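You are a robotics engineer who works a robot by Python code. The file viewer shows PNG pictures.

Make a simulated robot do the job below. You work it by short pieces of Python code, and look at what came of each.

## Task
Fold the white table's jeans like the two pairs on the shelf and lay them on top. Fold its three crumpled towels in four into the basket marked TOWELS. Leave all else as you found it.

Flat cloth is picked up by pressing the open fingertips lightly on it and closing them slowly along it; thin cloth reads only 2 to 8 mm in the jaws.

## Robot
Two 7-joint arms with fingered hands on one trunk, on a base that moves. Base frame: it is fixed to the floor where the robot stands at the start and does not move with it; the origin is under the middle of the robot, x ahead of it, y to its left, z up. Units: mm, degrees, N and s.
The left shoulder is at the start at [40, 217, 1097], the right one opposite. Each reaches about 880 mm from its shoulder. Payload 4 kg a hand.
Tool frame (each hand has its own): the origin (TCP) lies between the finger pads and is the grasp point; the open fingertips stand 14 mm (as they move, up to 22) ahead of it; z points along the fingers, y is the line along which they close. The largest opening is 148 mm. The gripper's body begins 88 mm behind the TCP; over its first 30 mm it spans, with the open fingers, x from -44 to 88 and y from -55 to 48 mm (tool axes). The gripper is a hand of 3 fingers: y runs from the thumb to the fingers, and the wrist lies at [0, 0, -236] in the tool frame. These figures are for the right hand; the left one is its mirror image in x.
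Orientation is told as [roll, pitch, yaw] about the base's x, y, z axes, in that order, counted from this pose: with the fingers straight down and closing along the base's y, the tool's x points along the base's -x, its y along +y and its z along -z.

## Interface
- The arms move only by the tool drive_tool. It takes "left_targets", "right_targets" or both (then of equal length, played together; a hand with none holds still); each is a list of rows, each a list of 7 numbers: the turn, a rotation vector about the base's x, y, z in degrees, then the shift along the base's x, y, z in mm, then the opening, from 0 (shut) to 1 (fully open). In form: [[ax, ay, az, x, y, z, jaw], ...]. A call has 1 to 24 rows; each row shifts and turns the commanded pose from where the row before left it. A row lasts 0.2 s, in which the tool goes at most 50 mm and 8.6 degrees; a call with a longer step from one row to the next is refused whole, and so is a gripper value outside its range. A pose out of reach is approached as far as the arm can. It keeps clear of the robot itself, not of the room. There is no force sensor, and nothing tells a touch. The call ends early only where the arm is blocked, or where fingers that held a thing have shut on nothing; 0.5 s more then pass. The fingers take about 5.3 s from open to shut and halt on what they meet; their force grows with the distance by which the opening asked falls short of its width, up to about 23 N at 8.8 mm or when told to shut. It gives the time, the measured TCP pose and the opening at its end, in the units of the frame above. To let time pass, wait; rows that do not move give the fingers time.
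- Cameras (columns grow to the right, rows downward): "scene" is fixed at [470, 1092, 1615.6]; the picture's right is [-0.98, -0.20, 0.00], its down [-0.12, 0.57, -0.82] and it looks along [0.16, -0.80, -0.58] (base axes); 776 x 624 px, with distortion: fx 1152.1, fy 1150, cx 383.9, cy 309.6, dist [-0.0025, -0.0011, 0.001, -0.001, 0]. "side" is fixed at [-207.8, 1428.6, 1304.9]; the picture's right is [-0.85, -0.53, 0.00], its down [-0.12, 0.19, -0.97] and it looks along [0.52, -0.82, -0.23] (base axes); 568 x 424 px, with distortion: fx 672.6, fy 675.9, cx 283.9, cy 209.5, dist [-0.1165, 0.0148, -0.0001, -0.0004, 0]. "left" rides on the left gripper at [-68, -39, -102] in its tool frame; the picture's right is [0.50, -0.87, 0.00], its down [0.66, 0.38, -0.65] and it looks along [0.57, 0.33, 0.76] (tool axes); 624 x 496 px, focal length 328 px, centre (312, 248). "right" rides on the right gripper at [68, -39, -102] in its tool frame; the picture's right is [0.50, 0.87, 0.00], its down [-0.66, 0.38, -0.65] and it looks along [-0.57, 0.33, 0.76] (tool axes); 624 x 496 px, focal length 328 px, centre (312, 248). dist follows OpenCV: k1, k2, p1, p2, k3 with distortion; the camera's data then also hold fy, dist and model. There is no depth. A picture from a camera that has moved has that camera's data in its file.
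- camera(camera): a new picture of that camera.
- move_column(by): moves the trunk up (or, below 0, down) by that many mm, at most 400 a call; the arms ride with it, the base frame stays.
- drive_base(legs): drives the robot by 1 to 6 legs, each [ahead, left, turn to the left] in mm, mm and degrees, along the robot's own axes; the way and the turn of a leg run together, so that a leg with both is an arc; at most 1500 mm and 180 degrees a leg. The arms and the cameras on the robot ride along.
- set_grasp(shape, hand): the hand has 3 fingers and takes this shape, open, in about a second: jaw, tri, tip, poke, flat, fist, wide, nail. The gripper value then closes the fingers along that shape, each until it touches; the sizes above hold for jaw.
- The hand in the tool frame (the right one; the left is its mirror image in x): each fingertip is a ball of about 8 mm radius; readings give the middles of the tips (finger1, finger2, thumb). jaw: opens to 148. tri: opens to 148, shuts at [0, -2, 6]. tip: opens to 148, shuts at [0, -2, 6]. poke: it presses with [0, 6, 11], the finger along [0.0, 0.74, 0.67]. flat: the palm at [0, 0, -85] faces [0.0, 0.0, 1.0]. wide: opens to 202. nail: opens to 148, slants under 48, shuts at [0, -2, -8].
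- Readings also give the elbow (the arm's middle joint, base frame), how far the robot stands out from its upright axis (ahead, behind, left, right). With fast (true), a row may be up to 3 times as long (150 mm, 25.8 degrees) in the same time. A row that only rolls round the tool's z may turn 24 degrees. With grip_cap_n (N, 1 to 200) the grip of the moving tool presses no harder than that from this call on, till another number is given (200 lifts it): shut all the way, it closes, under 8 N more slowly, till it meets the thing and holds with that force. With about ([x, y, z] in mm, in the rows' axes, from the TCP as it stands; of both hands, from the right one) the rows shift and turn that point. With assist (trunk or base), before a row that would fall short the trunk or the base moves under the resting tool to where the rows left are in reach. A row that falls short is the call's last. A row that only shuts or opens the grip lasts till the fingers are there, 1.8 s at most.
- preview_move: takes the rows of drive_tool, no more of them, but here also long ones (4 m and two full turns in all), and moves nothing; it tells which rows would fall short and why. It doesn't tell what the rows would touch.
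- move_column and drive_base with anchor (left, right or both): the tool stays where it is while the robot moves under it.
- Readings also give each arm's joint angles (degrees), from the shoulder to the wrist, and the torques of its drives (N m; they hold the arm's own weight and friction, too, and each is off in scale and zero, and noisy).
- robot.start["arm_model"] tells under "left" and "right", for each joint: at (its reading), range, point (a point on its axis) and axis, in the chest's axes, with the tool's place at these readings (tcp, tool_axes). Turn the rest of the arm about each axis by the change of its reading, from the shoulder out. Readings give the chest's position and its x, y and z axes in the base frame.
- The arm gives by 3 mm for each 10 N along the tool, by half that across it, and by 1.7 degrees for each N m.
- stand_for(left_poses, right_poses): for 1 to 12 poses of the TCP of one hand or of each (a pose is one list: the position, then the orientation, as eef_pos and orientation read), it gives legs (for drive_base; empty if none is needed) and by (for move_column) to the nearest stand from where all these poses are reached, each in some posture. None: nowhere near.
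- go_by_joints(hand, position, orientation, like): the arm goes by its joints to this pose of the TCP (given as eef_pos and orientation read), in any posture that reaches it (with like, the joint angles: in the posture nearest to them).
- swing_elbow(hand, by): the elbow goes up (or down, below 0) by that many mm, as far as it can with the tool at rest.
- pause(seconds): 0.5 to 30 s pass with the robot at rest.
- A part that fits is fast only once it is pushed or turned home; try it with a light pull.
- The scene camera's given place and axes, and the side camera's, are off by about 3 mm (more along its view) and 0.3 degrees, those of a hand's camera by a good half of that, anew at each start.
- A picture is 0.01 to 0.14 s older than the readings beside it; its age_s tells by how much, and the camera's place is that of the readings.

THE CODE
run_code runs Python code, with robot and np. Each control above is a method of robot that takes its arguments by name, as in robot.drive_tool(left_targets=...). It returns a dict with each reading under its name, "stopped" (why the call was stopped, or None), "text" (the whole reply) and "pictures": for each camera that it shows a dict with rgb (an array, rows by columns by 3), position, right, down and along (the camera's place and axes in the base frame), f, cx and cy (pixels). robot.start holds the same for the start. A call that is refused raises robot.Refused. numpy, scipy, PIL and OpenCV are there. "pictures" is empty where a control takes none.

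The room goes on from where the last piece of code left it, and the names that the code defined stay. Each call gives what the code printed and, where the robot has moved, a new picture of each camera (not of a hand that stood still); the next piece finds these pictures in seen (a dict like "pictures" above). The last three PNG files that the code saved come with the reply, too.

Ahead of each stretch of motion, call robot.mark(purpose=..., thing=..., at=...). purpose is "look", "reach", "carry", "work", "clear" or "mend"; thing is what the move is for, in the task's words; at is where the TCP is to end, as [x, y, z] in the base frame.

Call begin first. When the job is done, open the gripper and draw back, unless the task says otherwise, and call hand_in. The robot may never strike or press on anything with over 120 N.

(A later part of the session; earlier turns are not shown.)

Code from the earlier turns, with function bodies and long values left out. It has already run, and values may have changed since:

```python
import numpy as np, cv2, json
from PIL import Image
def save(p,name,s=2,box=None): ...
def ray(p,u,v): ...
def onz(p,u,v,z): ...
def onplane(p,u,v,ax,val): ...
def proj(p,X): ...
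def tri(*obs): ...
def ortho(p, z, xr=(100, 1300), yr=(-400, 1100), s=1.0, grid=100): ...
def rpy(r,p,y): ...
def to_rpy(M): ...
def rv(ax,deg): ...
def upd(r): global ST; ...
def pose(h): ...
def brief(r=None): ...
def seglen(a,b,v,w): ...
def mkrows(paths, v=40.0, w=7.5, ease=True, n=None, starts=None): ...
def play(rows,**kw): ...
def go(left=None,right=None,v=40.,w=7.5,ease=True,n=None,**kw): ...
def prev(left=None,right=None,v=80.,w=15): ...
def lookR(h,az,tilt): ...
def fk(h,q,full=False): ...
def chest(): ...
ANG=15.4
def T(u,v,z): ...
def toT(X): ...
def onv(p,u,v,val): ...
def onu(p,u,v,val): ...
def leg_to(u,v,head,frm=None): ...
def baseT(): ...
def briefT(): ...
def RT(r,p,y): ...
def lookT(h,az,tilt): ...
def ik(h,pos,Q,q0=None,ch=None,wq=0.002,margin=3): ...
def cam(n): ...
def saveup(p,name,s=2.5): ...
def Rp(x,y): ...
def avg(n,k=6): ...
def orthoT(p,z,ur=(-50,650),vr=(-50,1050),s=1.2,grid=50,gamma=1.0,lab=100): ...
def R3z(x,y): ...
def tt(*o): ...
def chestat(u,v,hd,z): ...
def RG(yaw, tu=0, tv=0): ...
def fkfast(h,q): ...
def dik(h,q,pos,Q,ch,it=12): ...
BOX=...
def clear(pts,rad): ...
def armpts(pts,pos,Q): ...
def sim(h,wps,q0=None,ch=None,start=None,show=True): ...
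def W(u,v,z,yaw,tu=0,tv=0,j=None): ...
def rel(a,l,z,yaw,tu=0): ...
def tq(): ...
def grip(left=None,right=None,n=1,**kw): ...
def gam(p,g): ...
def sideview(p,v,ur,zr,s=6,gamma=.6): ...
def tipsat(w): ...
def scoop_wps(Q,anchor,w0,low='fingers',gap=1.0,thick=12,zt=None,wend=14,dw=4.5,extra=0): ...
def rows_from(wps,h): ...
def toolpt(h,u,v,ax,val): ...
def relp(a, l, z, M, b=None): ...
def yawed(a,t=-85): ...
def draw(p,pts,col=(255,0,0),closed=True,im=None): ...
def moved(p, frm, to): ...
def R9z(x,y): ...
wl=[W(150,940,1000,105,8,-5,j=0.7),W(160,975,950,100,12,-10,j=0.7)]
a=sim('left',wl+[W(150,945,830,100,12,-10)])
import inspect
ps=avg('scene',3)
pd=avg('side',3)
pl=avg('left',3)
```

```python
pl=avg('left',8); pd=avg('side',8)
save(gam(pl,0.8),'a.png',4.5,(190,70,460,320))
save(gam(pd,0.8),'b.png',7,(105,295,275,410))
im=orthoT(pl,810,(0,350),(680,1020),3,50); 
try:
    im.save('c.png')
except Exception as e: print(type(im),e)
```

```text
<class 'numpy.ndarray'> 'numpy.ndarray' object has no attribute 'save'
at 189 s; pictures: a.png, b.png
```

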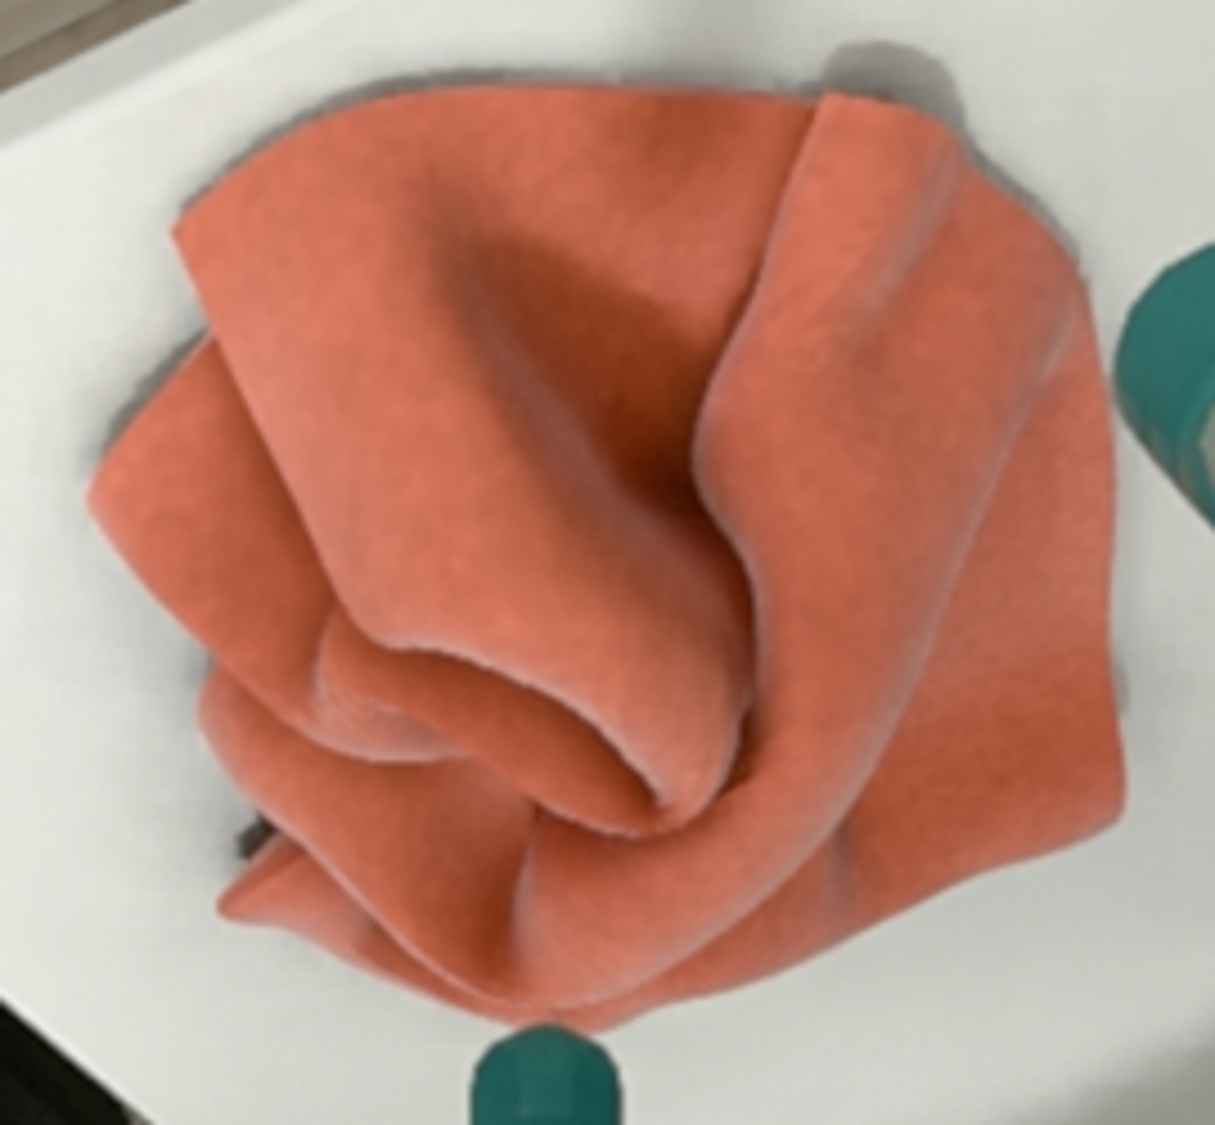

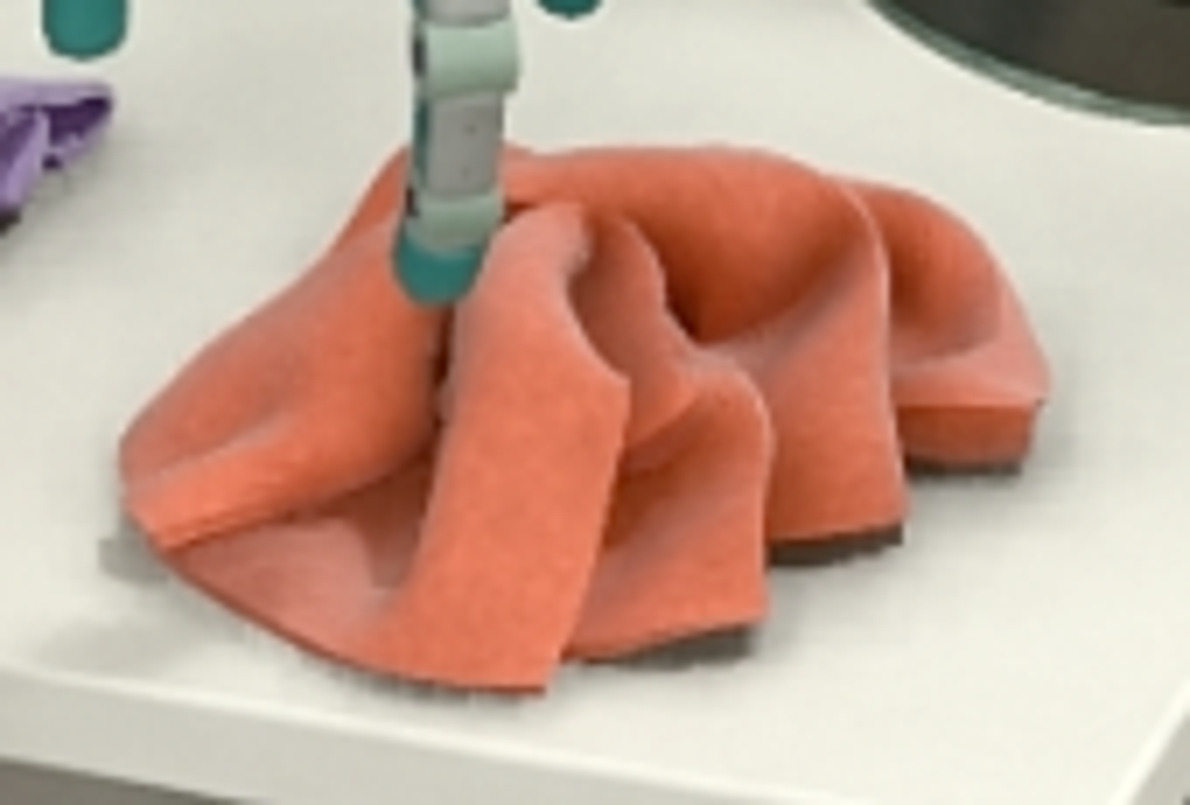

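```python
from PIL import Image
def sv(a,name): Image.fromarray(np.asarray(a).astype(np.uint8)).save(name)
L=lambda x,y:(pl,190+x/4.5,70+y/4.5); S=lambda x,y:(pd,105+x/7,295+y/7)
print(tt(L(175,232),S(545,690)))
print(tt(L(380,645),S(625,385)))
print(tt(L(90,495),S(765,612)))
print(tt(L(825,95),S(165,550)))
print(tt(L(220,905),S(1045,400)))
sv(orthoT(pl,810,(0,350),(680,1020),3,50),'c.png')
print(BOX)
```

```text
(array([130.9, 963.1, 803.1]), [0.1, 0.1])
(array([133.7, 907.9, 850.8]), [1.0, 1.0])
(array([ 94.2, 929.7, 809.8]), [1.5, 1.5])
(array([237.4, 939.3, 808.2]), [0.4, 0.4])
(array([ 64.2, 827.4, 818. ]), [2.1, 2.1])
{'up1': ((-560, 550), (-420, -45), (1229, 1500)), 'mid1': ((-560, 550), (-420, -45), (848, 867)), 'tray': ((-530, -135), (-380, -43), (866, 932)), 'pink': ((-100, 110), (-330, -110), (866, 1035)), 'green': ((250, 460), (-330, -110), (866, 1035)), 'panel': ((-593, -535), (-420, -38), (0, 2000)), 'panel0': ((530, 555), (-420, -38), (0, 2000)), 'up2': ((-1660, -593), (-420, -40), (1229, 1500)), 'mid2': ((-1660, -593), (-420, -40), (856, 876)), 'table': ((0, 580), (0, 983), (770, 799)), 'wall': ((600, 700), (-400, 1500), (0, 2500)), 'stack2': ((-1100, -850), (-350, -135), (875, 990)), 'back': ((-1660, 550), (-460, -385), (0, 2000)), 'cab': ((-1900, -1260), (260, 1270), (0, 950)), 'stub': ((-1900, -810), (1460, 1580), (0, 2500))}
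at 189 s; pictures: c.png
```

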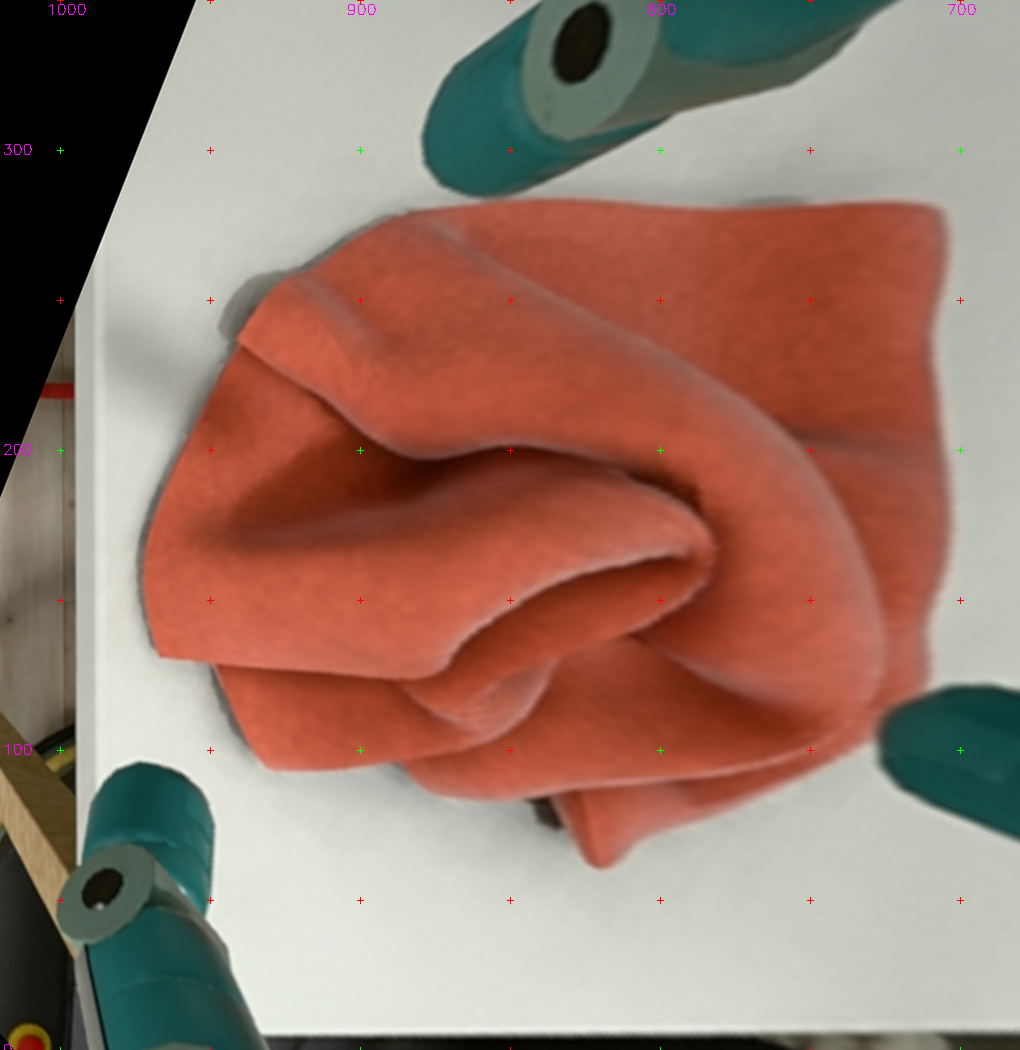

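```python
for tu,tv in [(0,0),(5,-5),(8,0),(12,-10)]:
    print(tu,tv); q,e,c=sim('left',[W(146,951,818,100,tu,tv)])
q0,e,c=sim('left',[W(146,951,818,100,5,-5)])
for wp in [[W(200,800,1150,100,30,-20),W(230,600,1350,100,50,-30)],[W(200,800,1150,60,30,-20),W(230,600,1350,30,60,-30)]]:
    sim('left',[W(146,951,818,100,5,-5)]+wp)
print(RG(100,50,-30), RG(0,85,0))
print(robot.start['arm_model']['left'])
```

```text
0 0
   left [146. 951. 818.] q [  97.   57. -100.  110.  124. -102.  -82.] err 0.0 elb [ -34. 1164. 1079.] (94, 'table')
5 -5
   left [146. 951. 818.] q [ 95.  62. -97. 114. 118. -95. -86.] err 0.0 elb [ -57. 1182. 1069.] (93, 'table')
8 0
   left [146. 951. 818.] q [ 96.  61. -99. 118. 114. -98. -79.] err 0.0 elb [ -50. 1177. 1073.] (93, 'table')
12 -10
   left [146. 951. 818.] q [ 92.  68. -94. 119. 110. -86. -89.] err 0.0 elb [ -86. 1202. 1059.] (90, 'table')
   left [146. 951. 818.] q [ 95.  62. -97. 114. 118. -95. -86.] err 0.0 elb [ -57. 1182. 1069.] (93, 'table')
   left [146. 951. 818.] q [ 95.  62. -97. 114. 118. -95. -86.] err 0.0 elb [ -57. 1182. 1069.] (93, 'table')
   left [ 200.  800. 1150.] q [124.  44. -84. 102. 133. -99. -73.] err 0.0 elb [ -26. 1103. 1220.] (118, 'table')
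   left [ 230.  600. 1350.] q [134.  13. -77.  71. 117. -92. -72.] err 0.0 elb [ -13.  921. 1314.] (301, 'table')
   left [146. 951. 818.] q [ 95.  62. -97. 114. 118. -95. -86.] err 0.0 elb [ -57. 1182. 1069.] (93, 'table')
   left [ 200.  800. 1150.] q [ 120.   43.  -77.  102.  133. -105. -109.] err 0.0 elb [ -14. 1101. 1205.] (118, 'table')
   left [ 230.  600. 1350.] q [ 126.   13.  -66.   82.  100.  -99. -132.] err 0.0 elb [  16.  925. 1281.] (295, 'table')
[[ 0.1 -0.6  0.8]
 [-0.8 -0.5 -0.2]
 [ 0.6 -0.6 -0.5]] [[-0.1 -0.3  1. ]
 [-0.   1.   0.3]
 [-1.  -0.  -0.1]]
{'at': [119.34, 54.94, -94.67, 110.32, -112.97, 127.64, -78.31], 'range': [[-66.0, 170.0], [-23.0, 147.0], [-147.0, 147.0], [2.0, 144.0], [-164.0, 164.0], [-164.0, 164.0], [-172.0, 172.0]], 'point': [[35.4, 145.3, 1.1], [35.4, 215.4, 1.2], [90.1, 305.1, 32.4], [240.3, 497.1, 115.0], [309.3, 441.2, 145.3], [409.4, 286.0, 185.4], [409.9, 286.1, 130.4]], 'axis': [[0.0, -1.0, -0.001], [-0.4937, -0.0009, 0.8697], [-0.4995, -0.8183, -0.2844], [0.4341, 0.0477, -0.8996], [-0.5296, 0.8213, -0.212], [0.1695, 0.8479, 0.5023], [-0.009, -0.0007, 1.0]], 'slides': [False, False, False, False, False, False, False], 'tcp': [411.5, 286.2, -50.3], 'tool_axes': [[-1.0, -0.0018, -0.009], [-0.0018, 1.0, 0.0007], [0.009, 0.0007, -1.0]]}
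at 189 s; pictures: none, as the robot has not moved
```

```python
robot.mark(purpose='reach',thing='orange towel',at=list(T(146,951,818)))
r=go(left=[W(147,953,868,100,4,-3,j=0.34),W(146,951,818,100,3,-2,j=0.31)],v=12,w=4)
briefT()
p0=cam('left')
grip(left=0.0,n=2)
briefT()
save(p0,'a.png',1.5)
```

```text
left T [145.3 949.7 820.3] rpyT [-2.5  2.9 99.5] open 45.8 elbowT [ -47.7 1174.9 1077. ] q [96.8, 60.1, -98.9, 114.0, 120.7, -98.7, -83.2]
right T [ 108.7  520.2 1050.1] rpyT [-0.1 -8.1 -2.9] open 146.9 elbowT [   1.9  274.3 1176. ] q [109.7, 30.7, -72.2, 106.8, -127.4, 140.7, 115.9]
baseT [-321.3  667.3   -3.4] chest z 1056.3 t 191.7 stopped None
left T [146.3 950.8 819.1] rpyT [-2.6  2.7 99.6] open 10.2 elbowT [ -46.8 1174.6 1077. ] q [96.7, 60.1, -99.0, 114.0, 120.4, -98.7, -83.1]
right T [ 109.3  520.6 1049.8] rpyT [-0.1 -8.  -2.9] open 146.9 elbowT [   1.9  274.3 1176. ] q [109.7, 30.7, -72.2, 106.8, -127.3, 140.7, 115.9]
baseT [-321.3  667.3   -3.4] chest z 1056.2 t 194.1 stopped None
at 194 s; pictures: scene, left, side, a.png
```

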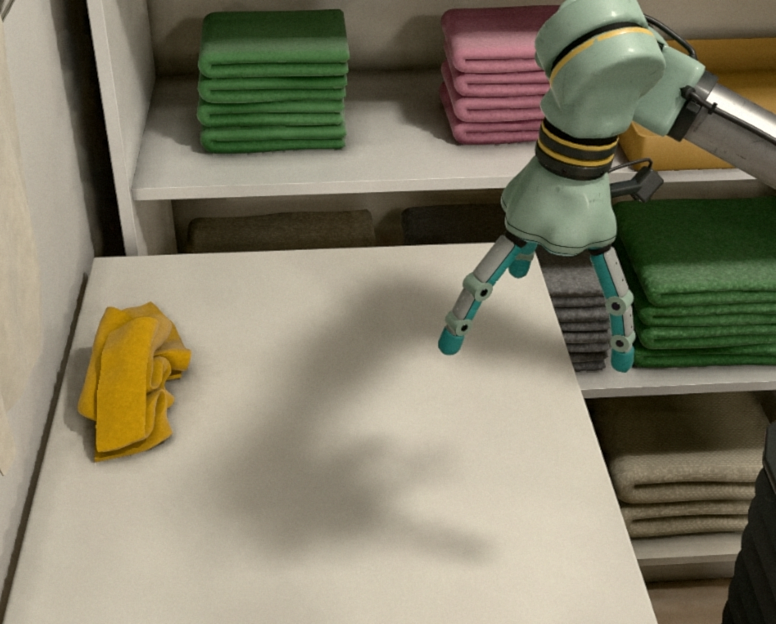

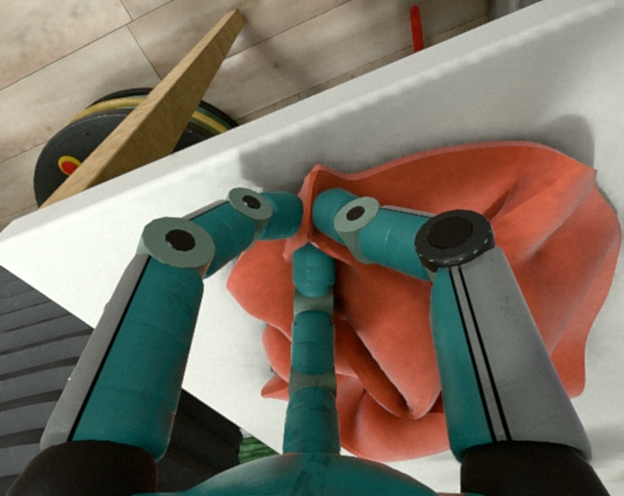

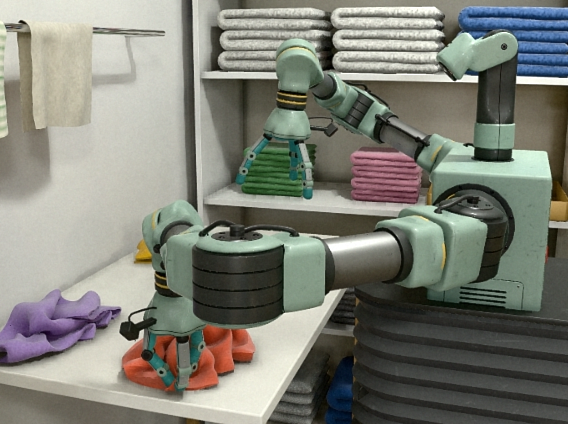

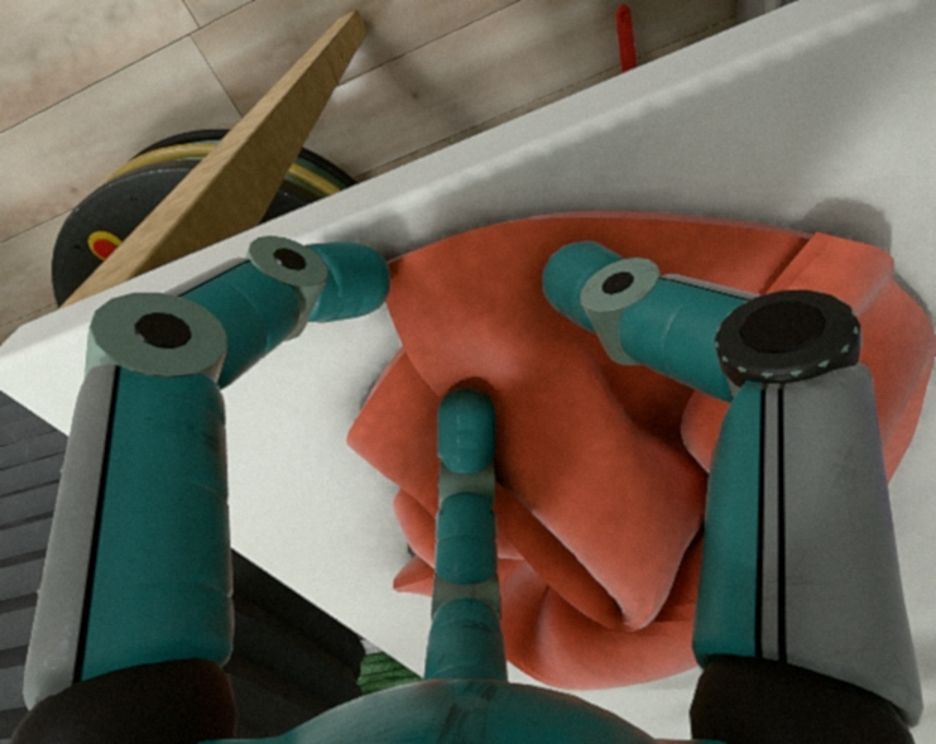

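```python
RTm=R3z(ANG) if False else None
def inT(M): return rv([0,0,1],-ANG)@M if isinstance(rv([0,0,1],1),np.ndarray) else None
print(type(rv([0,0,1],1)))
for az,t in [(75,0),(75,30),(75,45)]:
    M=lookT('right',az,t); print(az,t,np.round(inT(M),2).tolist(), np.round(inT(M)@np.array([-0.57,0.33,0.76]),2))
print(W(1,2,3,0,j=0.5))
wl=[W(160,920,950,100,10,-10),W(200,790,1170,100,30,-20),W(230,610,1380,100,50,-30)]
sim('left',wl)
wr=[W(110,440,1040,15,5,15),W(115,370,1020,30,8,30),W(130,330,1000,45,12,45)]
sim('right',wr)
```

```text
<class 'numpy.ndarray'>
75 0 [[-0.7, -0.71, 0.0], [-0.71, 0.7, 0.0], [0.0, 0.0, -1.0]] [ 0.2  0.6 -0.8]
75 30 [[-0.67, -0.73, 0.13], [-0.6, 0.64, 0.48], [-0.43, 0.25, -0.87]] [ 0.2  0.9 -0.3]
75 45 [[-0.64, -0.75, 0.18], [-0.46, 0.56, 0.68], [-0.61, 0.35, -0.71]] [ 0.3  1.  -0.1]
(array([ 540.4, -229.8,    3. ]), array([[-1. , -0.3,  0. ],
       [-0.3,  1. ,  0. ],
       [ 0. ,  0. , -1. ]]), 0.5)
   left [160. 920. 950.] q [ 110.   59.  -93.  112.  134. -103.  -82.] err 0.0 elb [ -56. 1173. 1128.] (123, 'table')
   left [ 200.  790. 1170.] q [ 127.   41.  -84.   99.  135. -100.  -73.] err 0.0 elb [ -25. 1091. 1234.] (245, 'table')
   left [ 230.  610. 1380.] q [137.  11. -77.  63. 120. -94. -77.] err 0.0 elb [ -24.  913. 1327.] (303, 'table')
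   right [ 110.  440. 1040.] q [ 102.   48.  -65.  105. -116.  131.   89.] err 0.0 elb [ -52.  186. 1122.] (185, 'up1')
   right [ 115.  370. 1020.] q [  90.   62.  -57.  101. -105.  118.   64.] err 0.0 elb [-119.  132. 1073.] (155, 'tray')
   right [ 130.  330. 1000.] q [ 77.  69. -51.  93. -90. 105.  39.] err 0.0 elb [-160.  113. 1040.] (119, 'tray')
at 194 s; pictures: none, as the robot has not moved
```

```python
robot.mark(purpose='work',thing='orange towel',at=list(T(230,610,1380)))
wl=[W(160,920,950,100,10,-10,j=0),W(200,790,1170,100,30,-20,j=0),W(230,610,1380,100,50,-30,j=0)]
wr=[W(110,440,1040,15,5,15,j=0.9),W(115,370,1020,30,8,30,j=0.8),W(130,330,1000,45,12,45,j=0.7)]
r=go(left=wl,right=wr,v=35,w=6)
briefT()
```

```text
left T [ 230.   609.7 1378.5] rpyT [-50.2  34.   84.1] open 9.9 elbowT [ -28.6  916.5 1330. ] q [137.7, 11.6, -77.9, 63.9, 121.6, -93.6, -75.9]
right T [128.9 329.  999.8] rpyT [ 28.1 -39.1  34.8] open 101.1 elbowT [-164.5  110.7 1041. ] q [77.1, 69.6, -51.5, 94.5, -88.7, 104.5, 39.4]
baseT [-321.3  667.3   -3.4] chest z 1055.6 t 199.6 stopped None
at 200 s; pictures: scene, right, left, side
```

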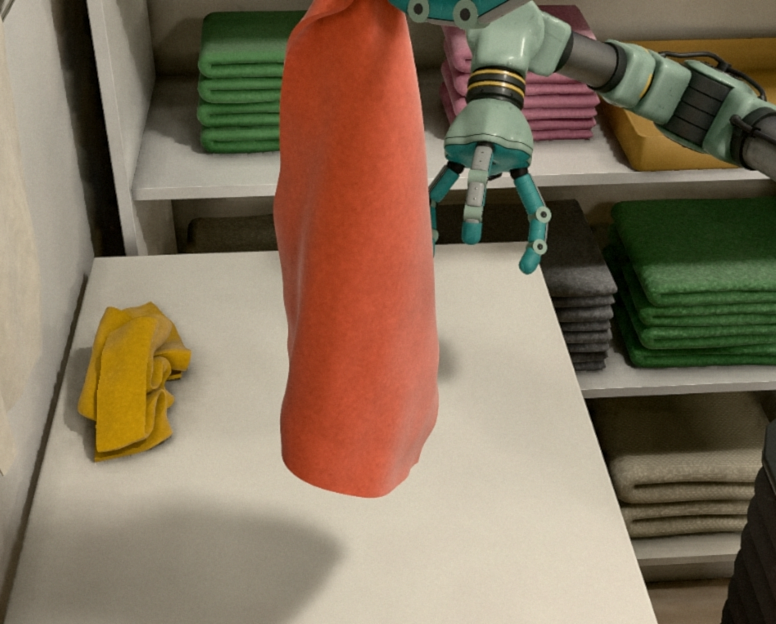

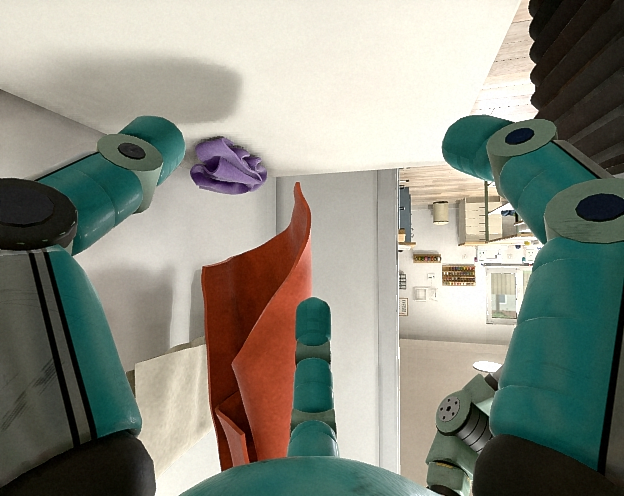

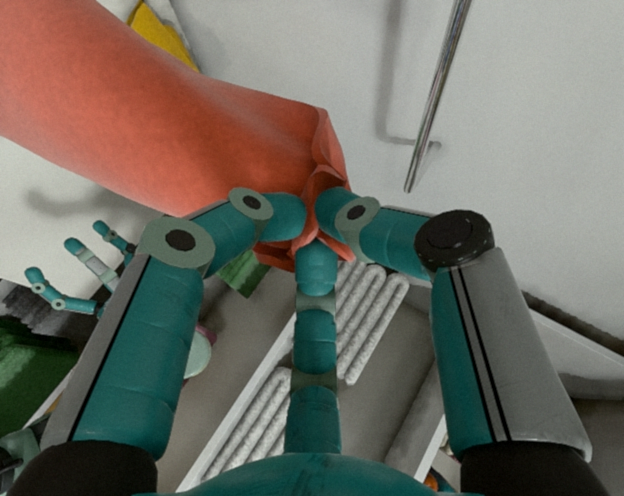

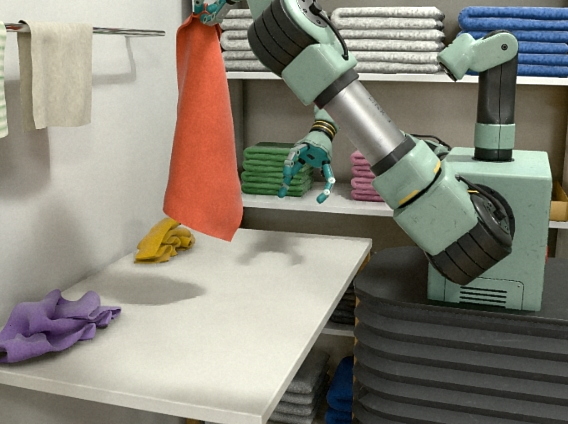

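```python
pr=avg('right',6); pd=avg('side',6); ps=avg('scene',3); pl=avg('left',3)
a=np.asarray(gam(pr,0.7)['rgb'])[::-1,::-1]
sv(np.asarray(Image.fromarray(a.astype(np.uint8)).crop((260,0,480,340)).resize((880,1360),Image.BICUBIC)),'a.png')
save(gam(pd,0.9),'b.png',5,(140,0,280,260))
save(gam(pl,0.8),'c.png',4,(200,80,420,320))
```

```text
at 208 s; pictures: a.png, b.png, c.png
```

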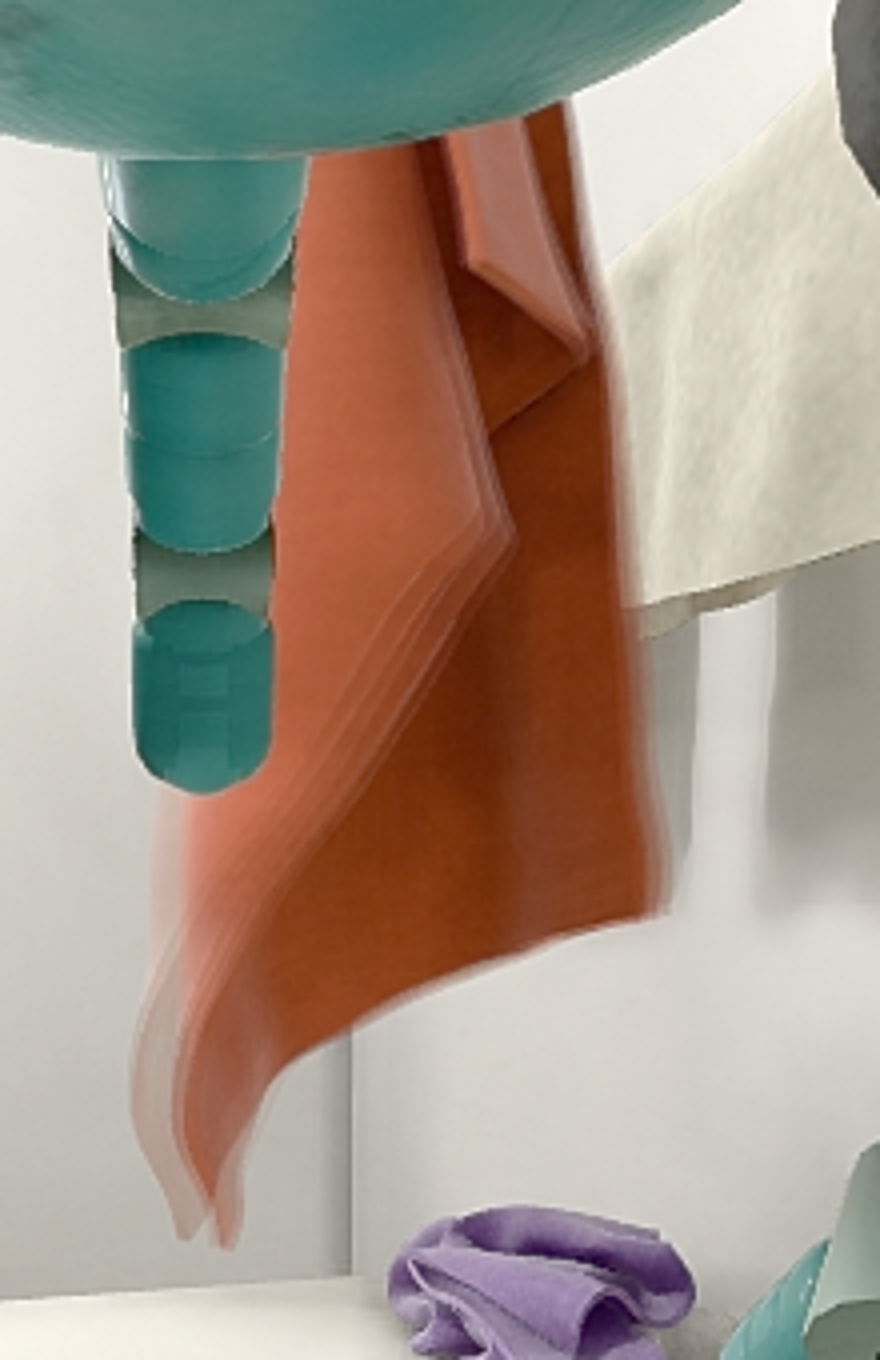

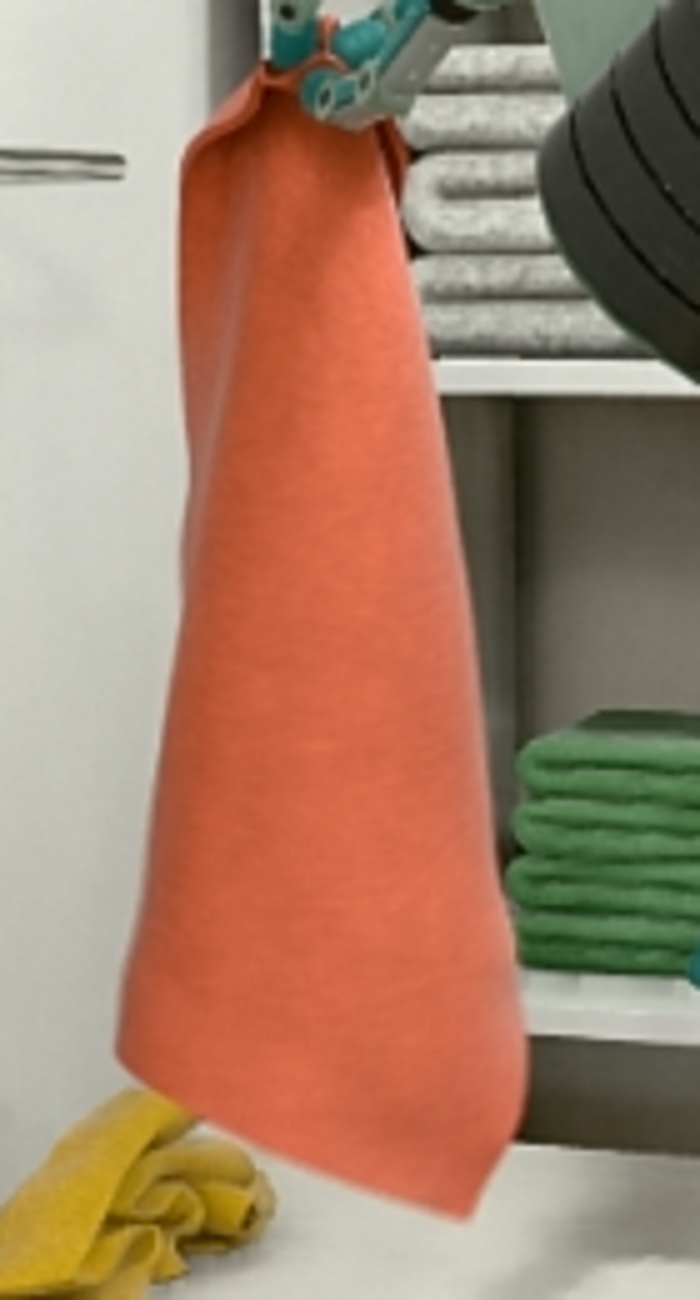

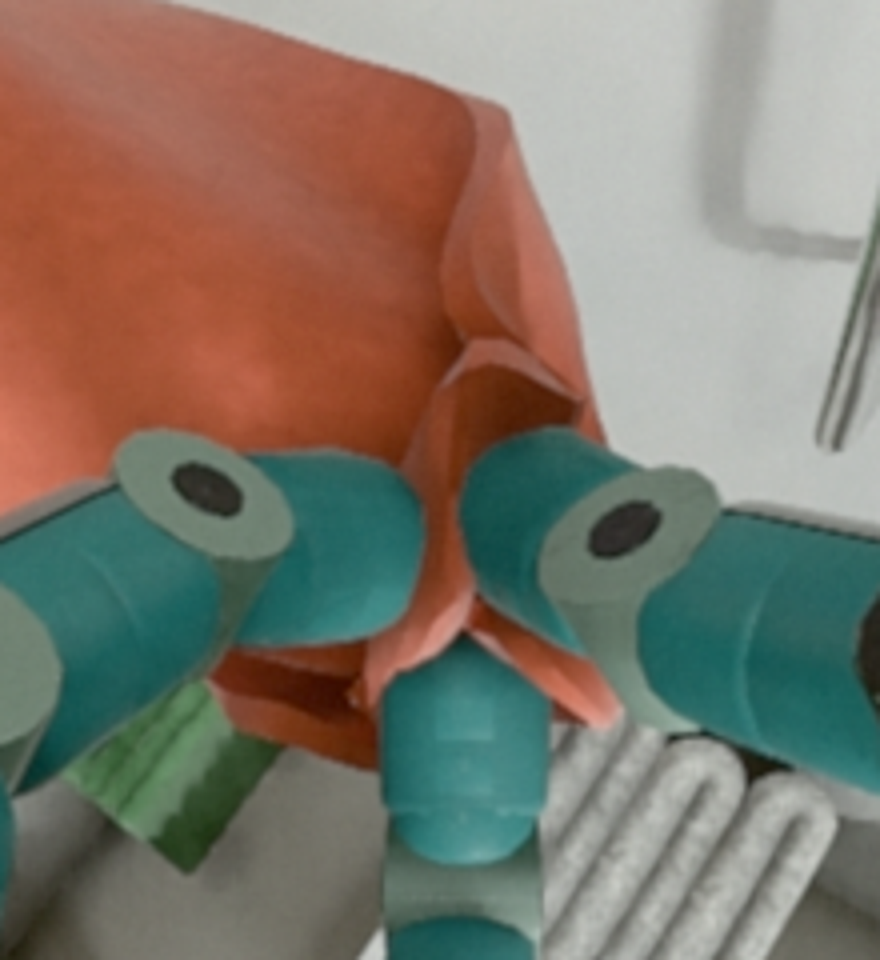

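```python
pr=avg('right',4); pd=avg('side',4); ps=avg('scene',2)
def upcrop(p,box,s,g=0.7,name='a.png'):
    a=np.asarray(gam(p,g)['rgb'])[::-1,::-1]
    im=Image.fromarray(a.astype(np.uint8)).crop(box); im=im.resize((int(im.width*s),int(im.height*s)),Image.BICUBIC); im.save(name)
    H,Wd=a.shape[:2]
    return lambda x,y:(p,Wd-1-(box[0]+(x+0.5)/s-0.5),H-1-(box[1]+(y+0.5)/s-0.5))
def crop(p,box,s,g=0.8,name='b.png'):
    a=np.asarray(gam(p,g)['rgb'])
    im=Image.fromarray(a.astype(np.uint8)).crop(box); im=im.resize((int(im.width*s),int(im.height*s)),Image.BICUBIC); im.save(name)
    return lambda x,y:(p,box[0]+(x+0.5)/s-0.5,box[1]+(y+0.5)/s-0.5)
A=upcrop(pr,(260,0,480,340),4)
B=crop(pd,(140,0,280,260),5,0.9,'b.png')
C=crop(ps,(230,0,500,520),2.4,0.9,'c.png')
print(toT(pr['position']))
```

```text
[  96.5  205.6 1012.2]
at 208 s; pictures: a.png, b.png, c.png
```

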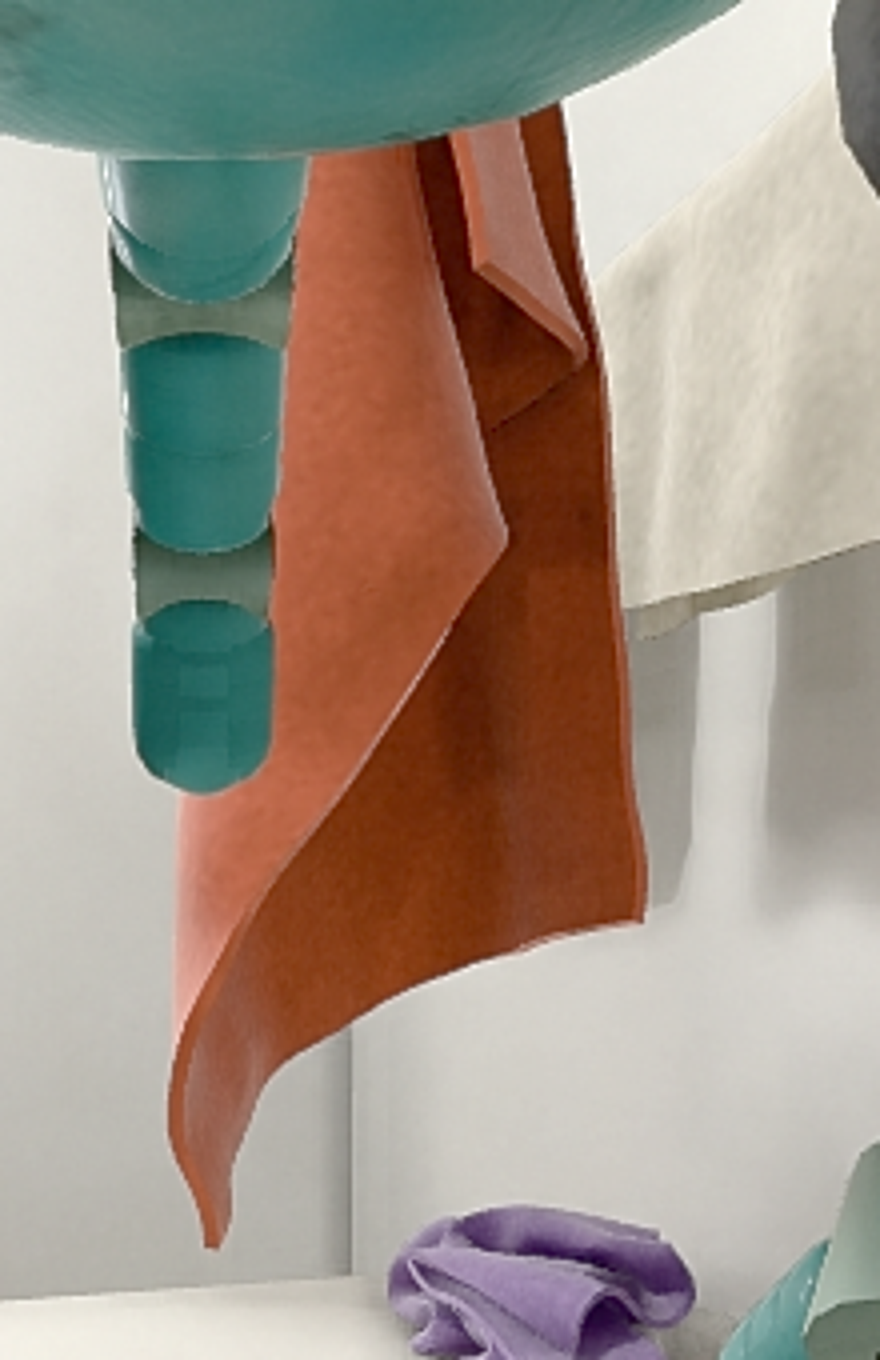

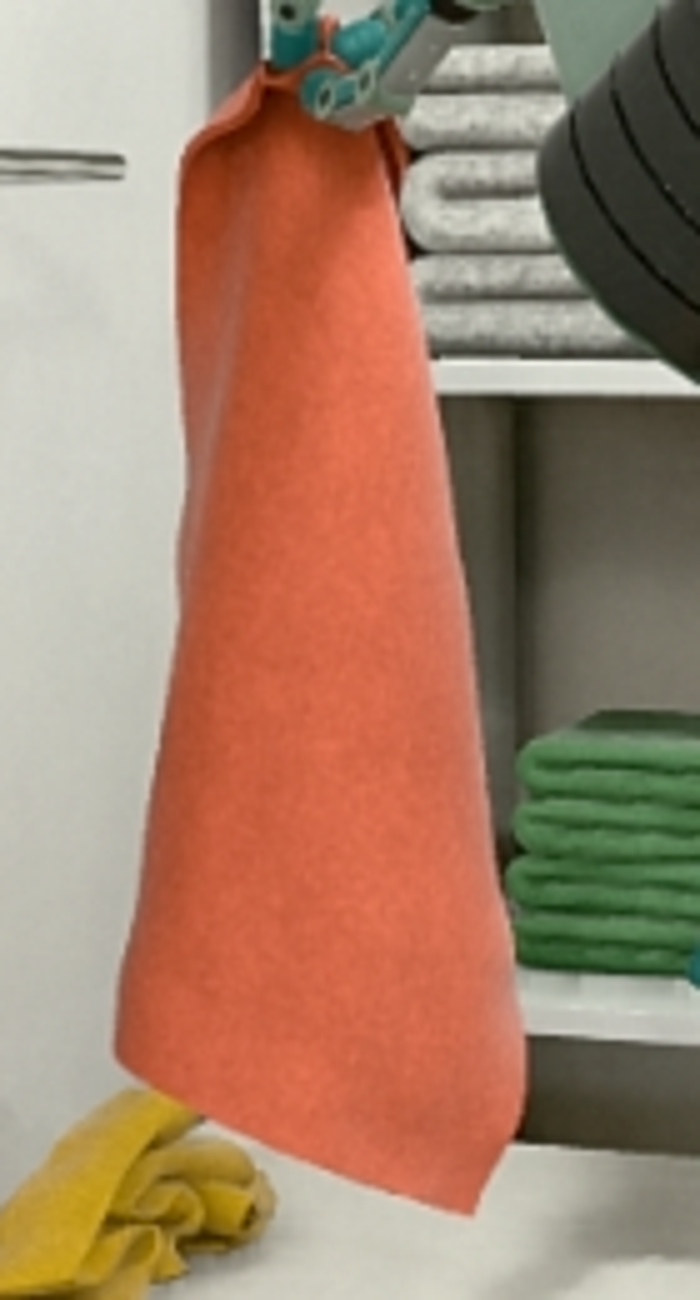

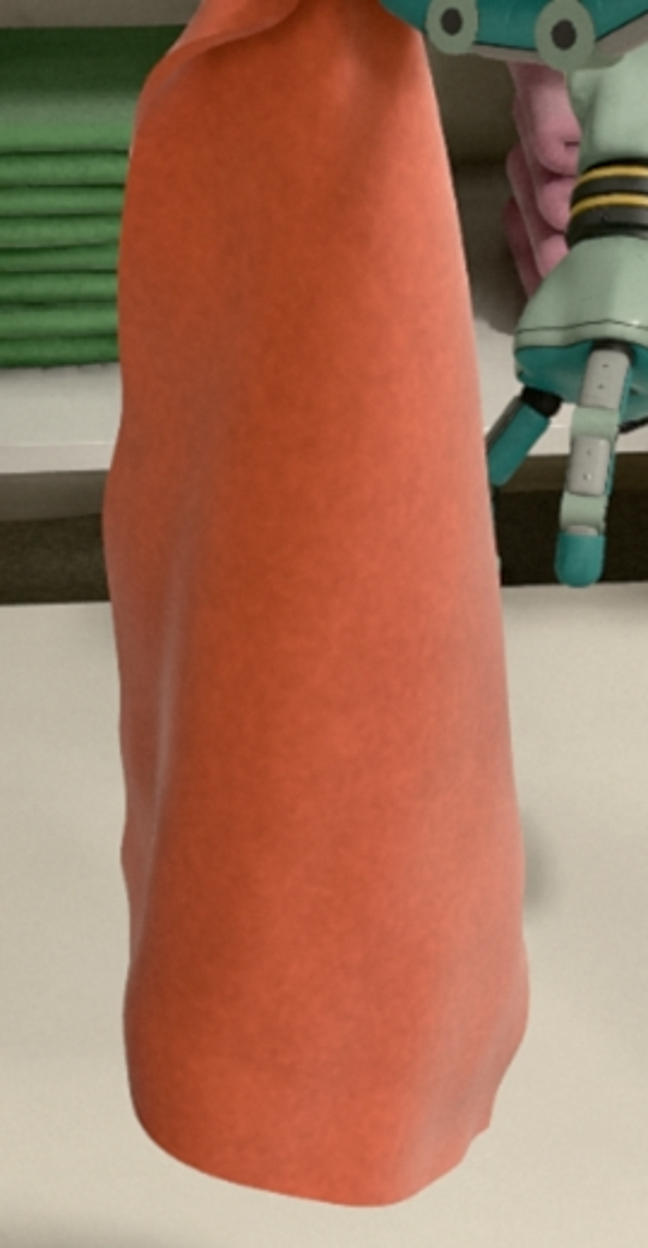

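```python
print('C1',tt(A(212,1245),B(472,1215),C(488,1128)))
print('C1',tt(A(212,1245),B(472,1215)))
for nm,a in [('C2',A(643,920)),('C3',A(507,540)),('C4',A(480,268)),('f',A(583,360)),('bend',A(170,1100)),('b2',A(280,1065))]:
    print(nm,[np.round(toT(onv(*a,v)) if False else onv(*a,v),0).tolist() for v in (520,560,600,640)])
print('B left-low',[np.round(onv(*B(116,1055),v),0).tolist() for v in (560,600,640,680)])
print('C bottom',[np.round(onv(*C(150,1140),v),0).tolist() for v in (560,600,640,680)])
```

```text
C1 (array([194.7, 564.9, 924.7]), [1.3, 1.9, 1.5])
C1 (array([195.6, 564.8, 924.5]), [1.4, 1.4])
C2 [[695.0, 350.0, 1016.0], [710.0, 396.0, 1016.0], [725.0, 441.0, 1017.0], [740.0, 487.0, 1017.0]]
C3 [[655.0, 339.0, 1115.0], [665.0, 383.0, 1128.0], [675.0, 427.0, 1141.0], [684.0, 472.0, 1154.0]]
C4 [[647.0, 337.0, 1183.0], [656.0, 381.0, 1205.0], [665.0, 425.0, 1227.0], [674.0, 469.0, 1248.0]]
f [[676.0, 345.0, 1163.0], [689.0, 390.0, 1182.0], [701.0, 435.0, 1202.0], [713.0, 480.0, 1221.0]]
bend [[567.0, 315.0, 971.0], [566.0, 356.0, 966.0], [565.0, 397.0, 961.0], [563.0, 438.0, 956.0]]
b2 [[595.0, 323.0, 979.0], [597.0, 365.0, 975.0], [599.0, 407.0, 971.0], [601.0, 449.0, 967.0]]
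B left-low [[736.0, 403.0, 980.0], [705.0, 436.0, 991.0], [675.0, 469.0, 1001.0], [644.0, 502.0, 1012.0]]
C bottom [[695.0, 392.0, 922.0], [683.0, 430.0, 960.0], [671.0, 468.0, 998.0], [658.0, 506.0, 1035.0]]
at 208 s; pictures: none, as the robot has not moved
```

```python
OV=lambda a,v:np.round(toT(onv(*a,v)),0)
OU=lambda a,u:np.round(toT(onu(*a,u)),0)
OZ=lambda a,z:np.round(toT(onz(*a,z)),0)
for nm,a in [('C2',A(643,920)),('C3',A(507,540)),('C4',A(480,268)),('f',A(583,360)),('bend',A(170,1100)),('b2',A(280,1065)),('b3',A(530,945))]:
    print(nm,[OV(a,v).tolist() for v in (520,560,600,640)])
print('B left-low',[OV(B(116,1055),v).tolist() for v in (560,600,640,680)])
print('B right',[OV(B(525,1110),v).tolist() for v in (520,560,600)])
print('C bottom',[OV(C(150,1140),v).tolist() for v in (560,600,640,680)])
print('C bottom',[OV(C(380,1205),v).tolist() for v in (560,600,640,680)])
print('C left',[OV(C(122,855),v).tolist() for v in (560,600,640,680)])
```

```text
C2 [[304.0, 520.0, 1016.0], [331.0, 560.0, 1016.0], [357.0, 600.0, 1017.0], [384.0, 640.0, 1017.0]]
C3 [[263.0, 520.0, 1115.0], [284.0, 560.0, 1128.0], [305.0, 600.0, 1141.0], [326.0, 640.0, 1154.0]]
C4 [[254.0, 520.0, 1183.0], [275.0, 560.0, 1205.0], [295.0, 600.0, 1227.0], [315.0, 640.0, 1248.0]]
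f [[284.0, 520.0, 1163.0], [308.0, 560.0, 1182.0], [332.0, 600.0, 1202.0], [356.0, 640.0, 1221.0]]
bend [[172.0, 520.0, 971.0], [181.0, 560.0, 966.0], [191.0, 600.0, 961.0], [200.0, 640.0, 956.0]]
b2 [[200.0, 520.0, 979.0], [214.0, 560.0, 975.0], [227.0, 600.0, 971.0], [240.0, 640.0, 967.0]]
b3 [[270.0, 520.0, 1009.0], [292.0, 560.0, 1009.0], [314.0, 600.0, 1008.0], [337.0, 640.0, 1008.0]]
B left-low [[357.0, 560.0, 980.0], [337.0, 600.0, 991.0], [316.0, 640.0, 1001.0], [296.0, 680.0, 1012.0]]
B right [[189.0, 520.0, 959.0], [175.0, 560.0, 970.0], [160.0, 600.0, 981.0]]
C bottom [[315.0, 560.0, 922.0], [313.0, 600.0, 960.0], [312.0, 640.0, 998.0], [310.0, 680.0, 1035.0]]
C bottom [[232.0, 560.0, 884.0], [235.0, 600.0, 924.0], [238.0, 640.0, 964.0], [240.0, 680.0, 1003.0]]
C left [[319.0, 560.0, 1052.0], [317.0, 600.0, 1083.0], [315.0, 640.0, 1113.0], [313.0, 680.0, 1144.0]]
at 208 s; pictures: none, as the robot has not moved
```

```python
RTB=rv([0,0,1],ANG)
def nrm(x): x=np.array(x,float); return x/np.linalg.norm(x)
def AE(az,el): a,e=np.radians([az,el]); return np.array([np.cos(a)*np.cos(e),np.sin(a)*np.cos(e),np.sin(e)])
def HO(h,zd,cd):
    z=nrm(zd); c=np.array(cd,float); c=nrm(c-z*(c@z))
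    ct=np.array([0.866 if h=='right' else -0.866,-0.5,0]); zt=np.array([0,0,1.])
    A_=np.c_[c,np.cross(z,c),z]; B_=np.c_[ct,np.cross(zt,ct),zt]
    M=A_@np.linalg.inv(B_); U,_,V=np.linalg.svd(M)
    return RTB@(U@V)
def P(p,M,j=None): return (T(*p),M,j)
print(np.round(HO('right',[0,0,-1],[-1,0,0])-RG(-30),3))
for el in (0,15,25,40):
    zd=AE(88,el); G=np.array([313,560,1034.]); M=HO('right',zd,[-1,0,0])
    print('el',el); q,e,c=sim('right',[P(G-90*zd,M),P(G,M)])
zd=AE(88,25); G=np.array([313,560,1034.]); M=HO('right',zd,[-1,0,0])
sim('right',[P(G-90*zd,M),P(G,M),P((270,500,1200),HO('right',AE(80,5),[0,0,-1])),P((230,480,1380),HO('right',AE(75,-20),[1,0,0])),P((200,380,1300),HO('right',AE(85,-45),[1,0,0])),P((300,380,1080),HO('right',AE(90,-55),[1,0,0])),P((50,380,830),HO('right',nrm([0.5,0.5,-0.7]),[1,0,0]))])
```

```text
[[ 0.  0.  0.]
 [ 0. -0.  0.]
 [ 0.  0.  0.]]
el 0
   right [ 310.  470. 1034.] q [ 79.  28. -51.  32. -71. 114.  91.] err 0.0 elb [  28.  284. 1011.] (122, 'tray')
   right [ 313.  560. 1034.] q [ 74.  24. -47.  47. -68.  94. 107.] err 0.1 elb [ 31. 303. 981.] (112, 'table')
el 15
   right [ 310.  473. 1011.] q [ 73.  24. -49.  25. -61. 117.  82.] err 0.1 elb [ 30. 304. 972.] (91, 'table')
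   right [ 313.  560. 1034.] q [ 68.  22. -44.  45. -56.  93.  99.] err 0.1 elb [ 27. 316. 947.] (78, 'table')
el 25
   right [310. 478. 996.] q [ 72.  18. -50.  12. -59. 129.  69.] err 0.6 elb [ 42. 343. 964.] (38, 'table')
   right [ 313.  560. 1034.] q [ 65.  19. -42.  42. -49.  95.  94.] err 0.1 elb [ 27. 332. 928.] (47, 'table')
el 40
   right [311. 491. 976.] q [ 65.  13. -46.  12. -51. 130.  65.] err 13.6 elb [ 37. 370. 925.] (-31, 'table')
   right [ 313.  560. 1034.] q [ 62.  13. -39.  36. -41. 101.  84.] err 2.0 elb [ 29. 366. 908.] (-15, 'table')
   right [310. 478. 996.] q [ 72.  18. -50.  12. -59. 129.  69.] err 0.6 elb [ 42. 343. 964.] (38, 'table')
   right [ 313.  560. 1034.] q [ 65.  19. -42.  42. -49.  95.  94.] err 0.1 elb [ 27. 332. 928.] (47, 'table')
   right [ 270.  500. 1200.] q [ 79.  34. -35.  68. -68.  81.  47.] err 0.0 elb [   3.  241. 1019.] (65, 'table')
   right [ 230.  480. 1380.] q [128.  19. -62.  13. -95. 128. -69.] err 0.2 elb [ -29.  340. 1282.] (166, 'table')
   right [ 200.  380. 1300.] q [ 136.   23. -138.   16.  -73.  163. -120.] err 35.1 elb [ -47.  311. 1286.] (206, 'up1')
   right [ 300.  380. 1080.] q [ 108.   20.  -64.   12. -143.  151. -119.] err 29.4 elb [  31.  334. 1175.] (208, 'up1')
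   right [ 50. 380. 830.] q [   7.   42.   18.  137. -141.  117.  -56.] err 0.1 elb [-251.  197.  795.] (71, 'table')
at 208 s; pictures: none, as the robot has not moved
```

```python
Lp0=np.array([230,610,1380.]); ML0=RG(100,50,-30)
rot=-30; Lp1=np.array([160,620,1395.]); ML1=rv([0,0,1],rot)@ML0
Rz=rv([0,0,1],rot)
mv=lambda x:Lp1+Rz@(np.array(x,float)-Lp0)
C2=mv((318,542,1016)); print(C2, mv((195,565,925)), mv((284,560,1128)), mv((176,545,968)))
sim('left',[P(Lp1,ML1)])
az=60
for el in (15,25):
    zd=AE(az,el); G=C2+18*AE(az,0)+[0,0,18]; M=HO('right',zd,AE(az+90,0))
    q,e,c=sim('right',[P(G-110*zd,M),P(G,M)])
# later poses with base moved to v=560
ch=chestat(-300,560,-8,1056)
for cd in ([1,0,0],[-1,0,0]):
    print(cd)
    sim('right',[P(G-110*zd,M),P(G,M),P((180,520,1200),HO('right',AE(60,5),[0,0,-1] if cd[0]>0 else [0,0,1])),P((170,520,1360),HO('right',AE(55,-10),AE(-35,0)))])
```

```text
[ 202.2  517.1 1031. ] [107.2 598.5 940. ] [ 181.8  549.7 1143. ] [ 80.7 590.7 983. ]
   left [ 160.  620. 1395.] q [ 131.   18.  -63.   65.  139.  -96. -101.] err 0.0 elb [ -10.  957. 1302.] (309, 'table')
   right [ 158.  441. 1021.] q [ 32.  65. -33. 114. -13.  32. 103.] err 0.0 elb [-204.  121.  924.] (89, 'tray')
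   right [ 211.  533. 1049.] q [ 53.  53. -51. 112. -18.  16. 116.] err 0.0 elb [-112.  161.  927.] (94, 'table')
   right [ 161.  446. 1003.] q [ 25.  57. -30. 110.  -5.  38.  86.] err 0.0 elb [-199.  147.  875.] (38, 'table')
   right [ 211.  533. 1049.] q [ 43.  47. -42. 109.  -6.  21.  95.] err 0.0 elb [-113.  188.  877.] (43, 'table')
[1, 0, 0]
   right [ 161.  446. 1003.] q [ 25.  57. -30. 110.  -5.  38.  86.] err 0.0 elb [-199.  147.  875.] (38, 'table')
   right [ 211.  533. 1049.] q [ 43.  47. -42. 109.  -6.  21.  95.] err 0.0 elb [-113.  188.  877.] (43, 'table')
   right [ 180.  520. 1200.] q [ 96.  63. -74. 115. -51.  18.  86.] err 0.0 elb [-121.  129. 1085.] (63, 'table')
   right [ 170.  520. 1360.] q [123.  49. -70.  92. -77.  60.  14.] err 0.0 elb [ -96.  181. 1205.] (145, 'up1')
[-1, 0, 0]
   right [ 161.  446. 1003.] q [ 25.  57. -30. 110.  -5.  38.  86.] err 0.0 elb [-199.  147.  875.] (38, 'table')
   right [ 211.  533. 1049.] q [ 43.  47. -42. 109.  -6.  21.  95.] err 0.0 elb [-113.  188.  877.] (43, 'table')
   right [ 180.  520. 1200.] q [ 136.   59. -127.  115.   50.   21.  171.] err 0.2 elb [-154.  141. 1194.] (64, 'table')
   right [ 170.  520. 1360.] q [ 146.   54. -116.  107.  163.  -14.  171.] err 114.3 elb [-167.  164. 1245.] (123, 'up1')
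at 208 s; pictures: none, as the robot has not moved
```

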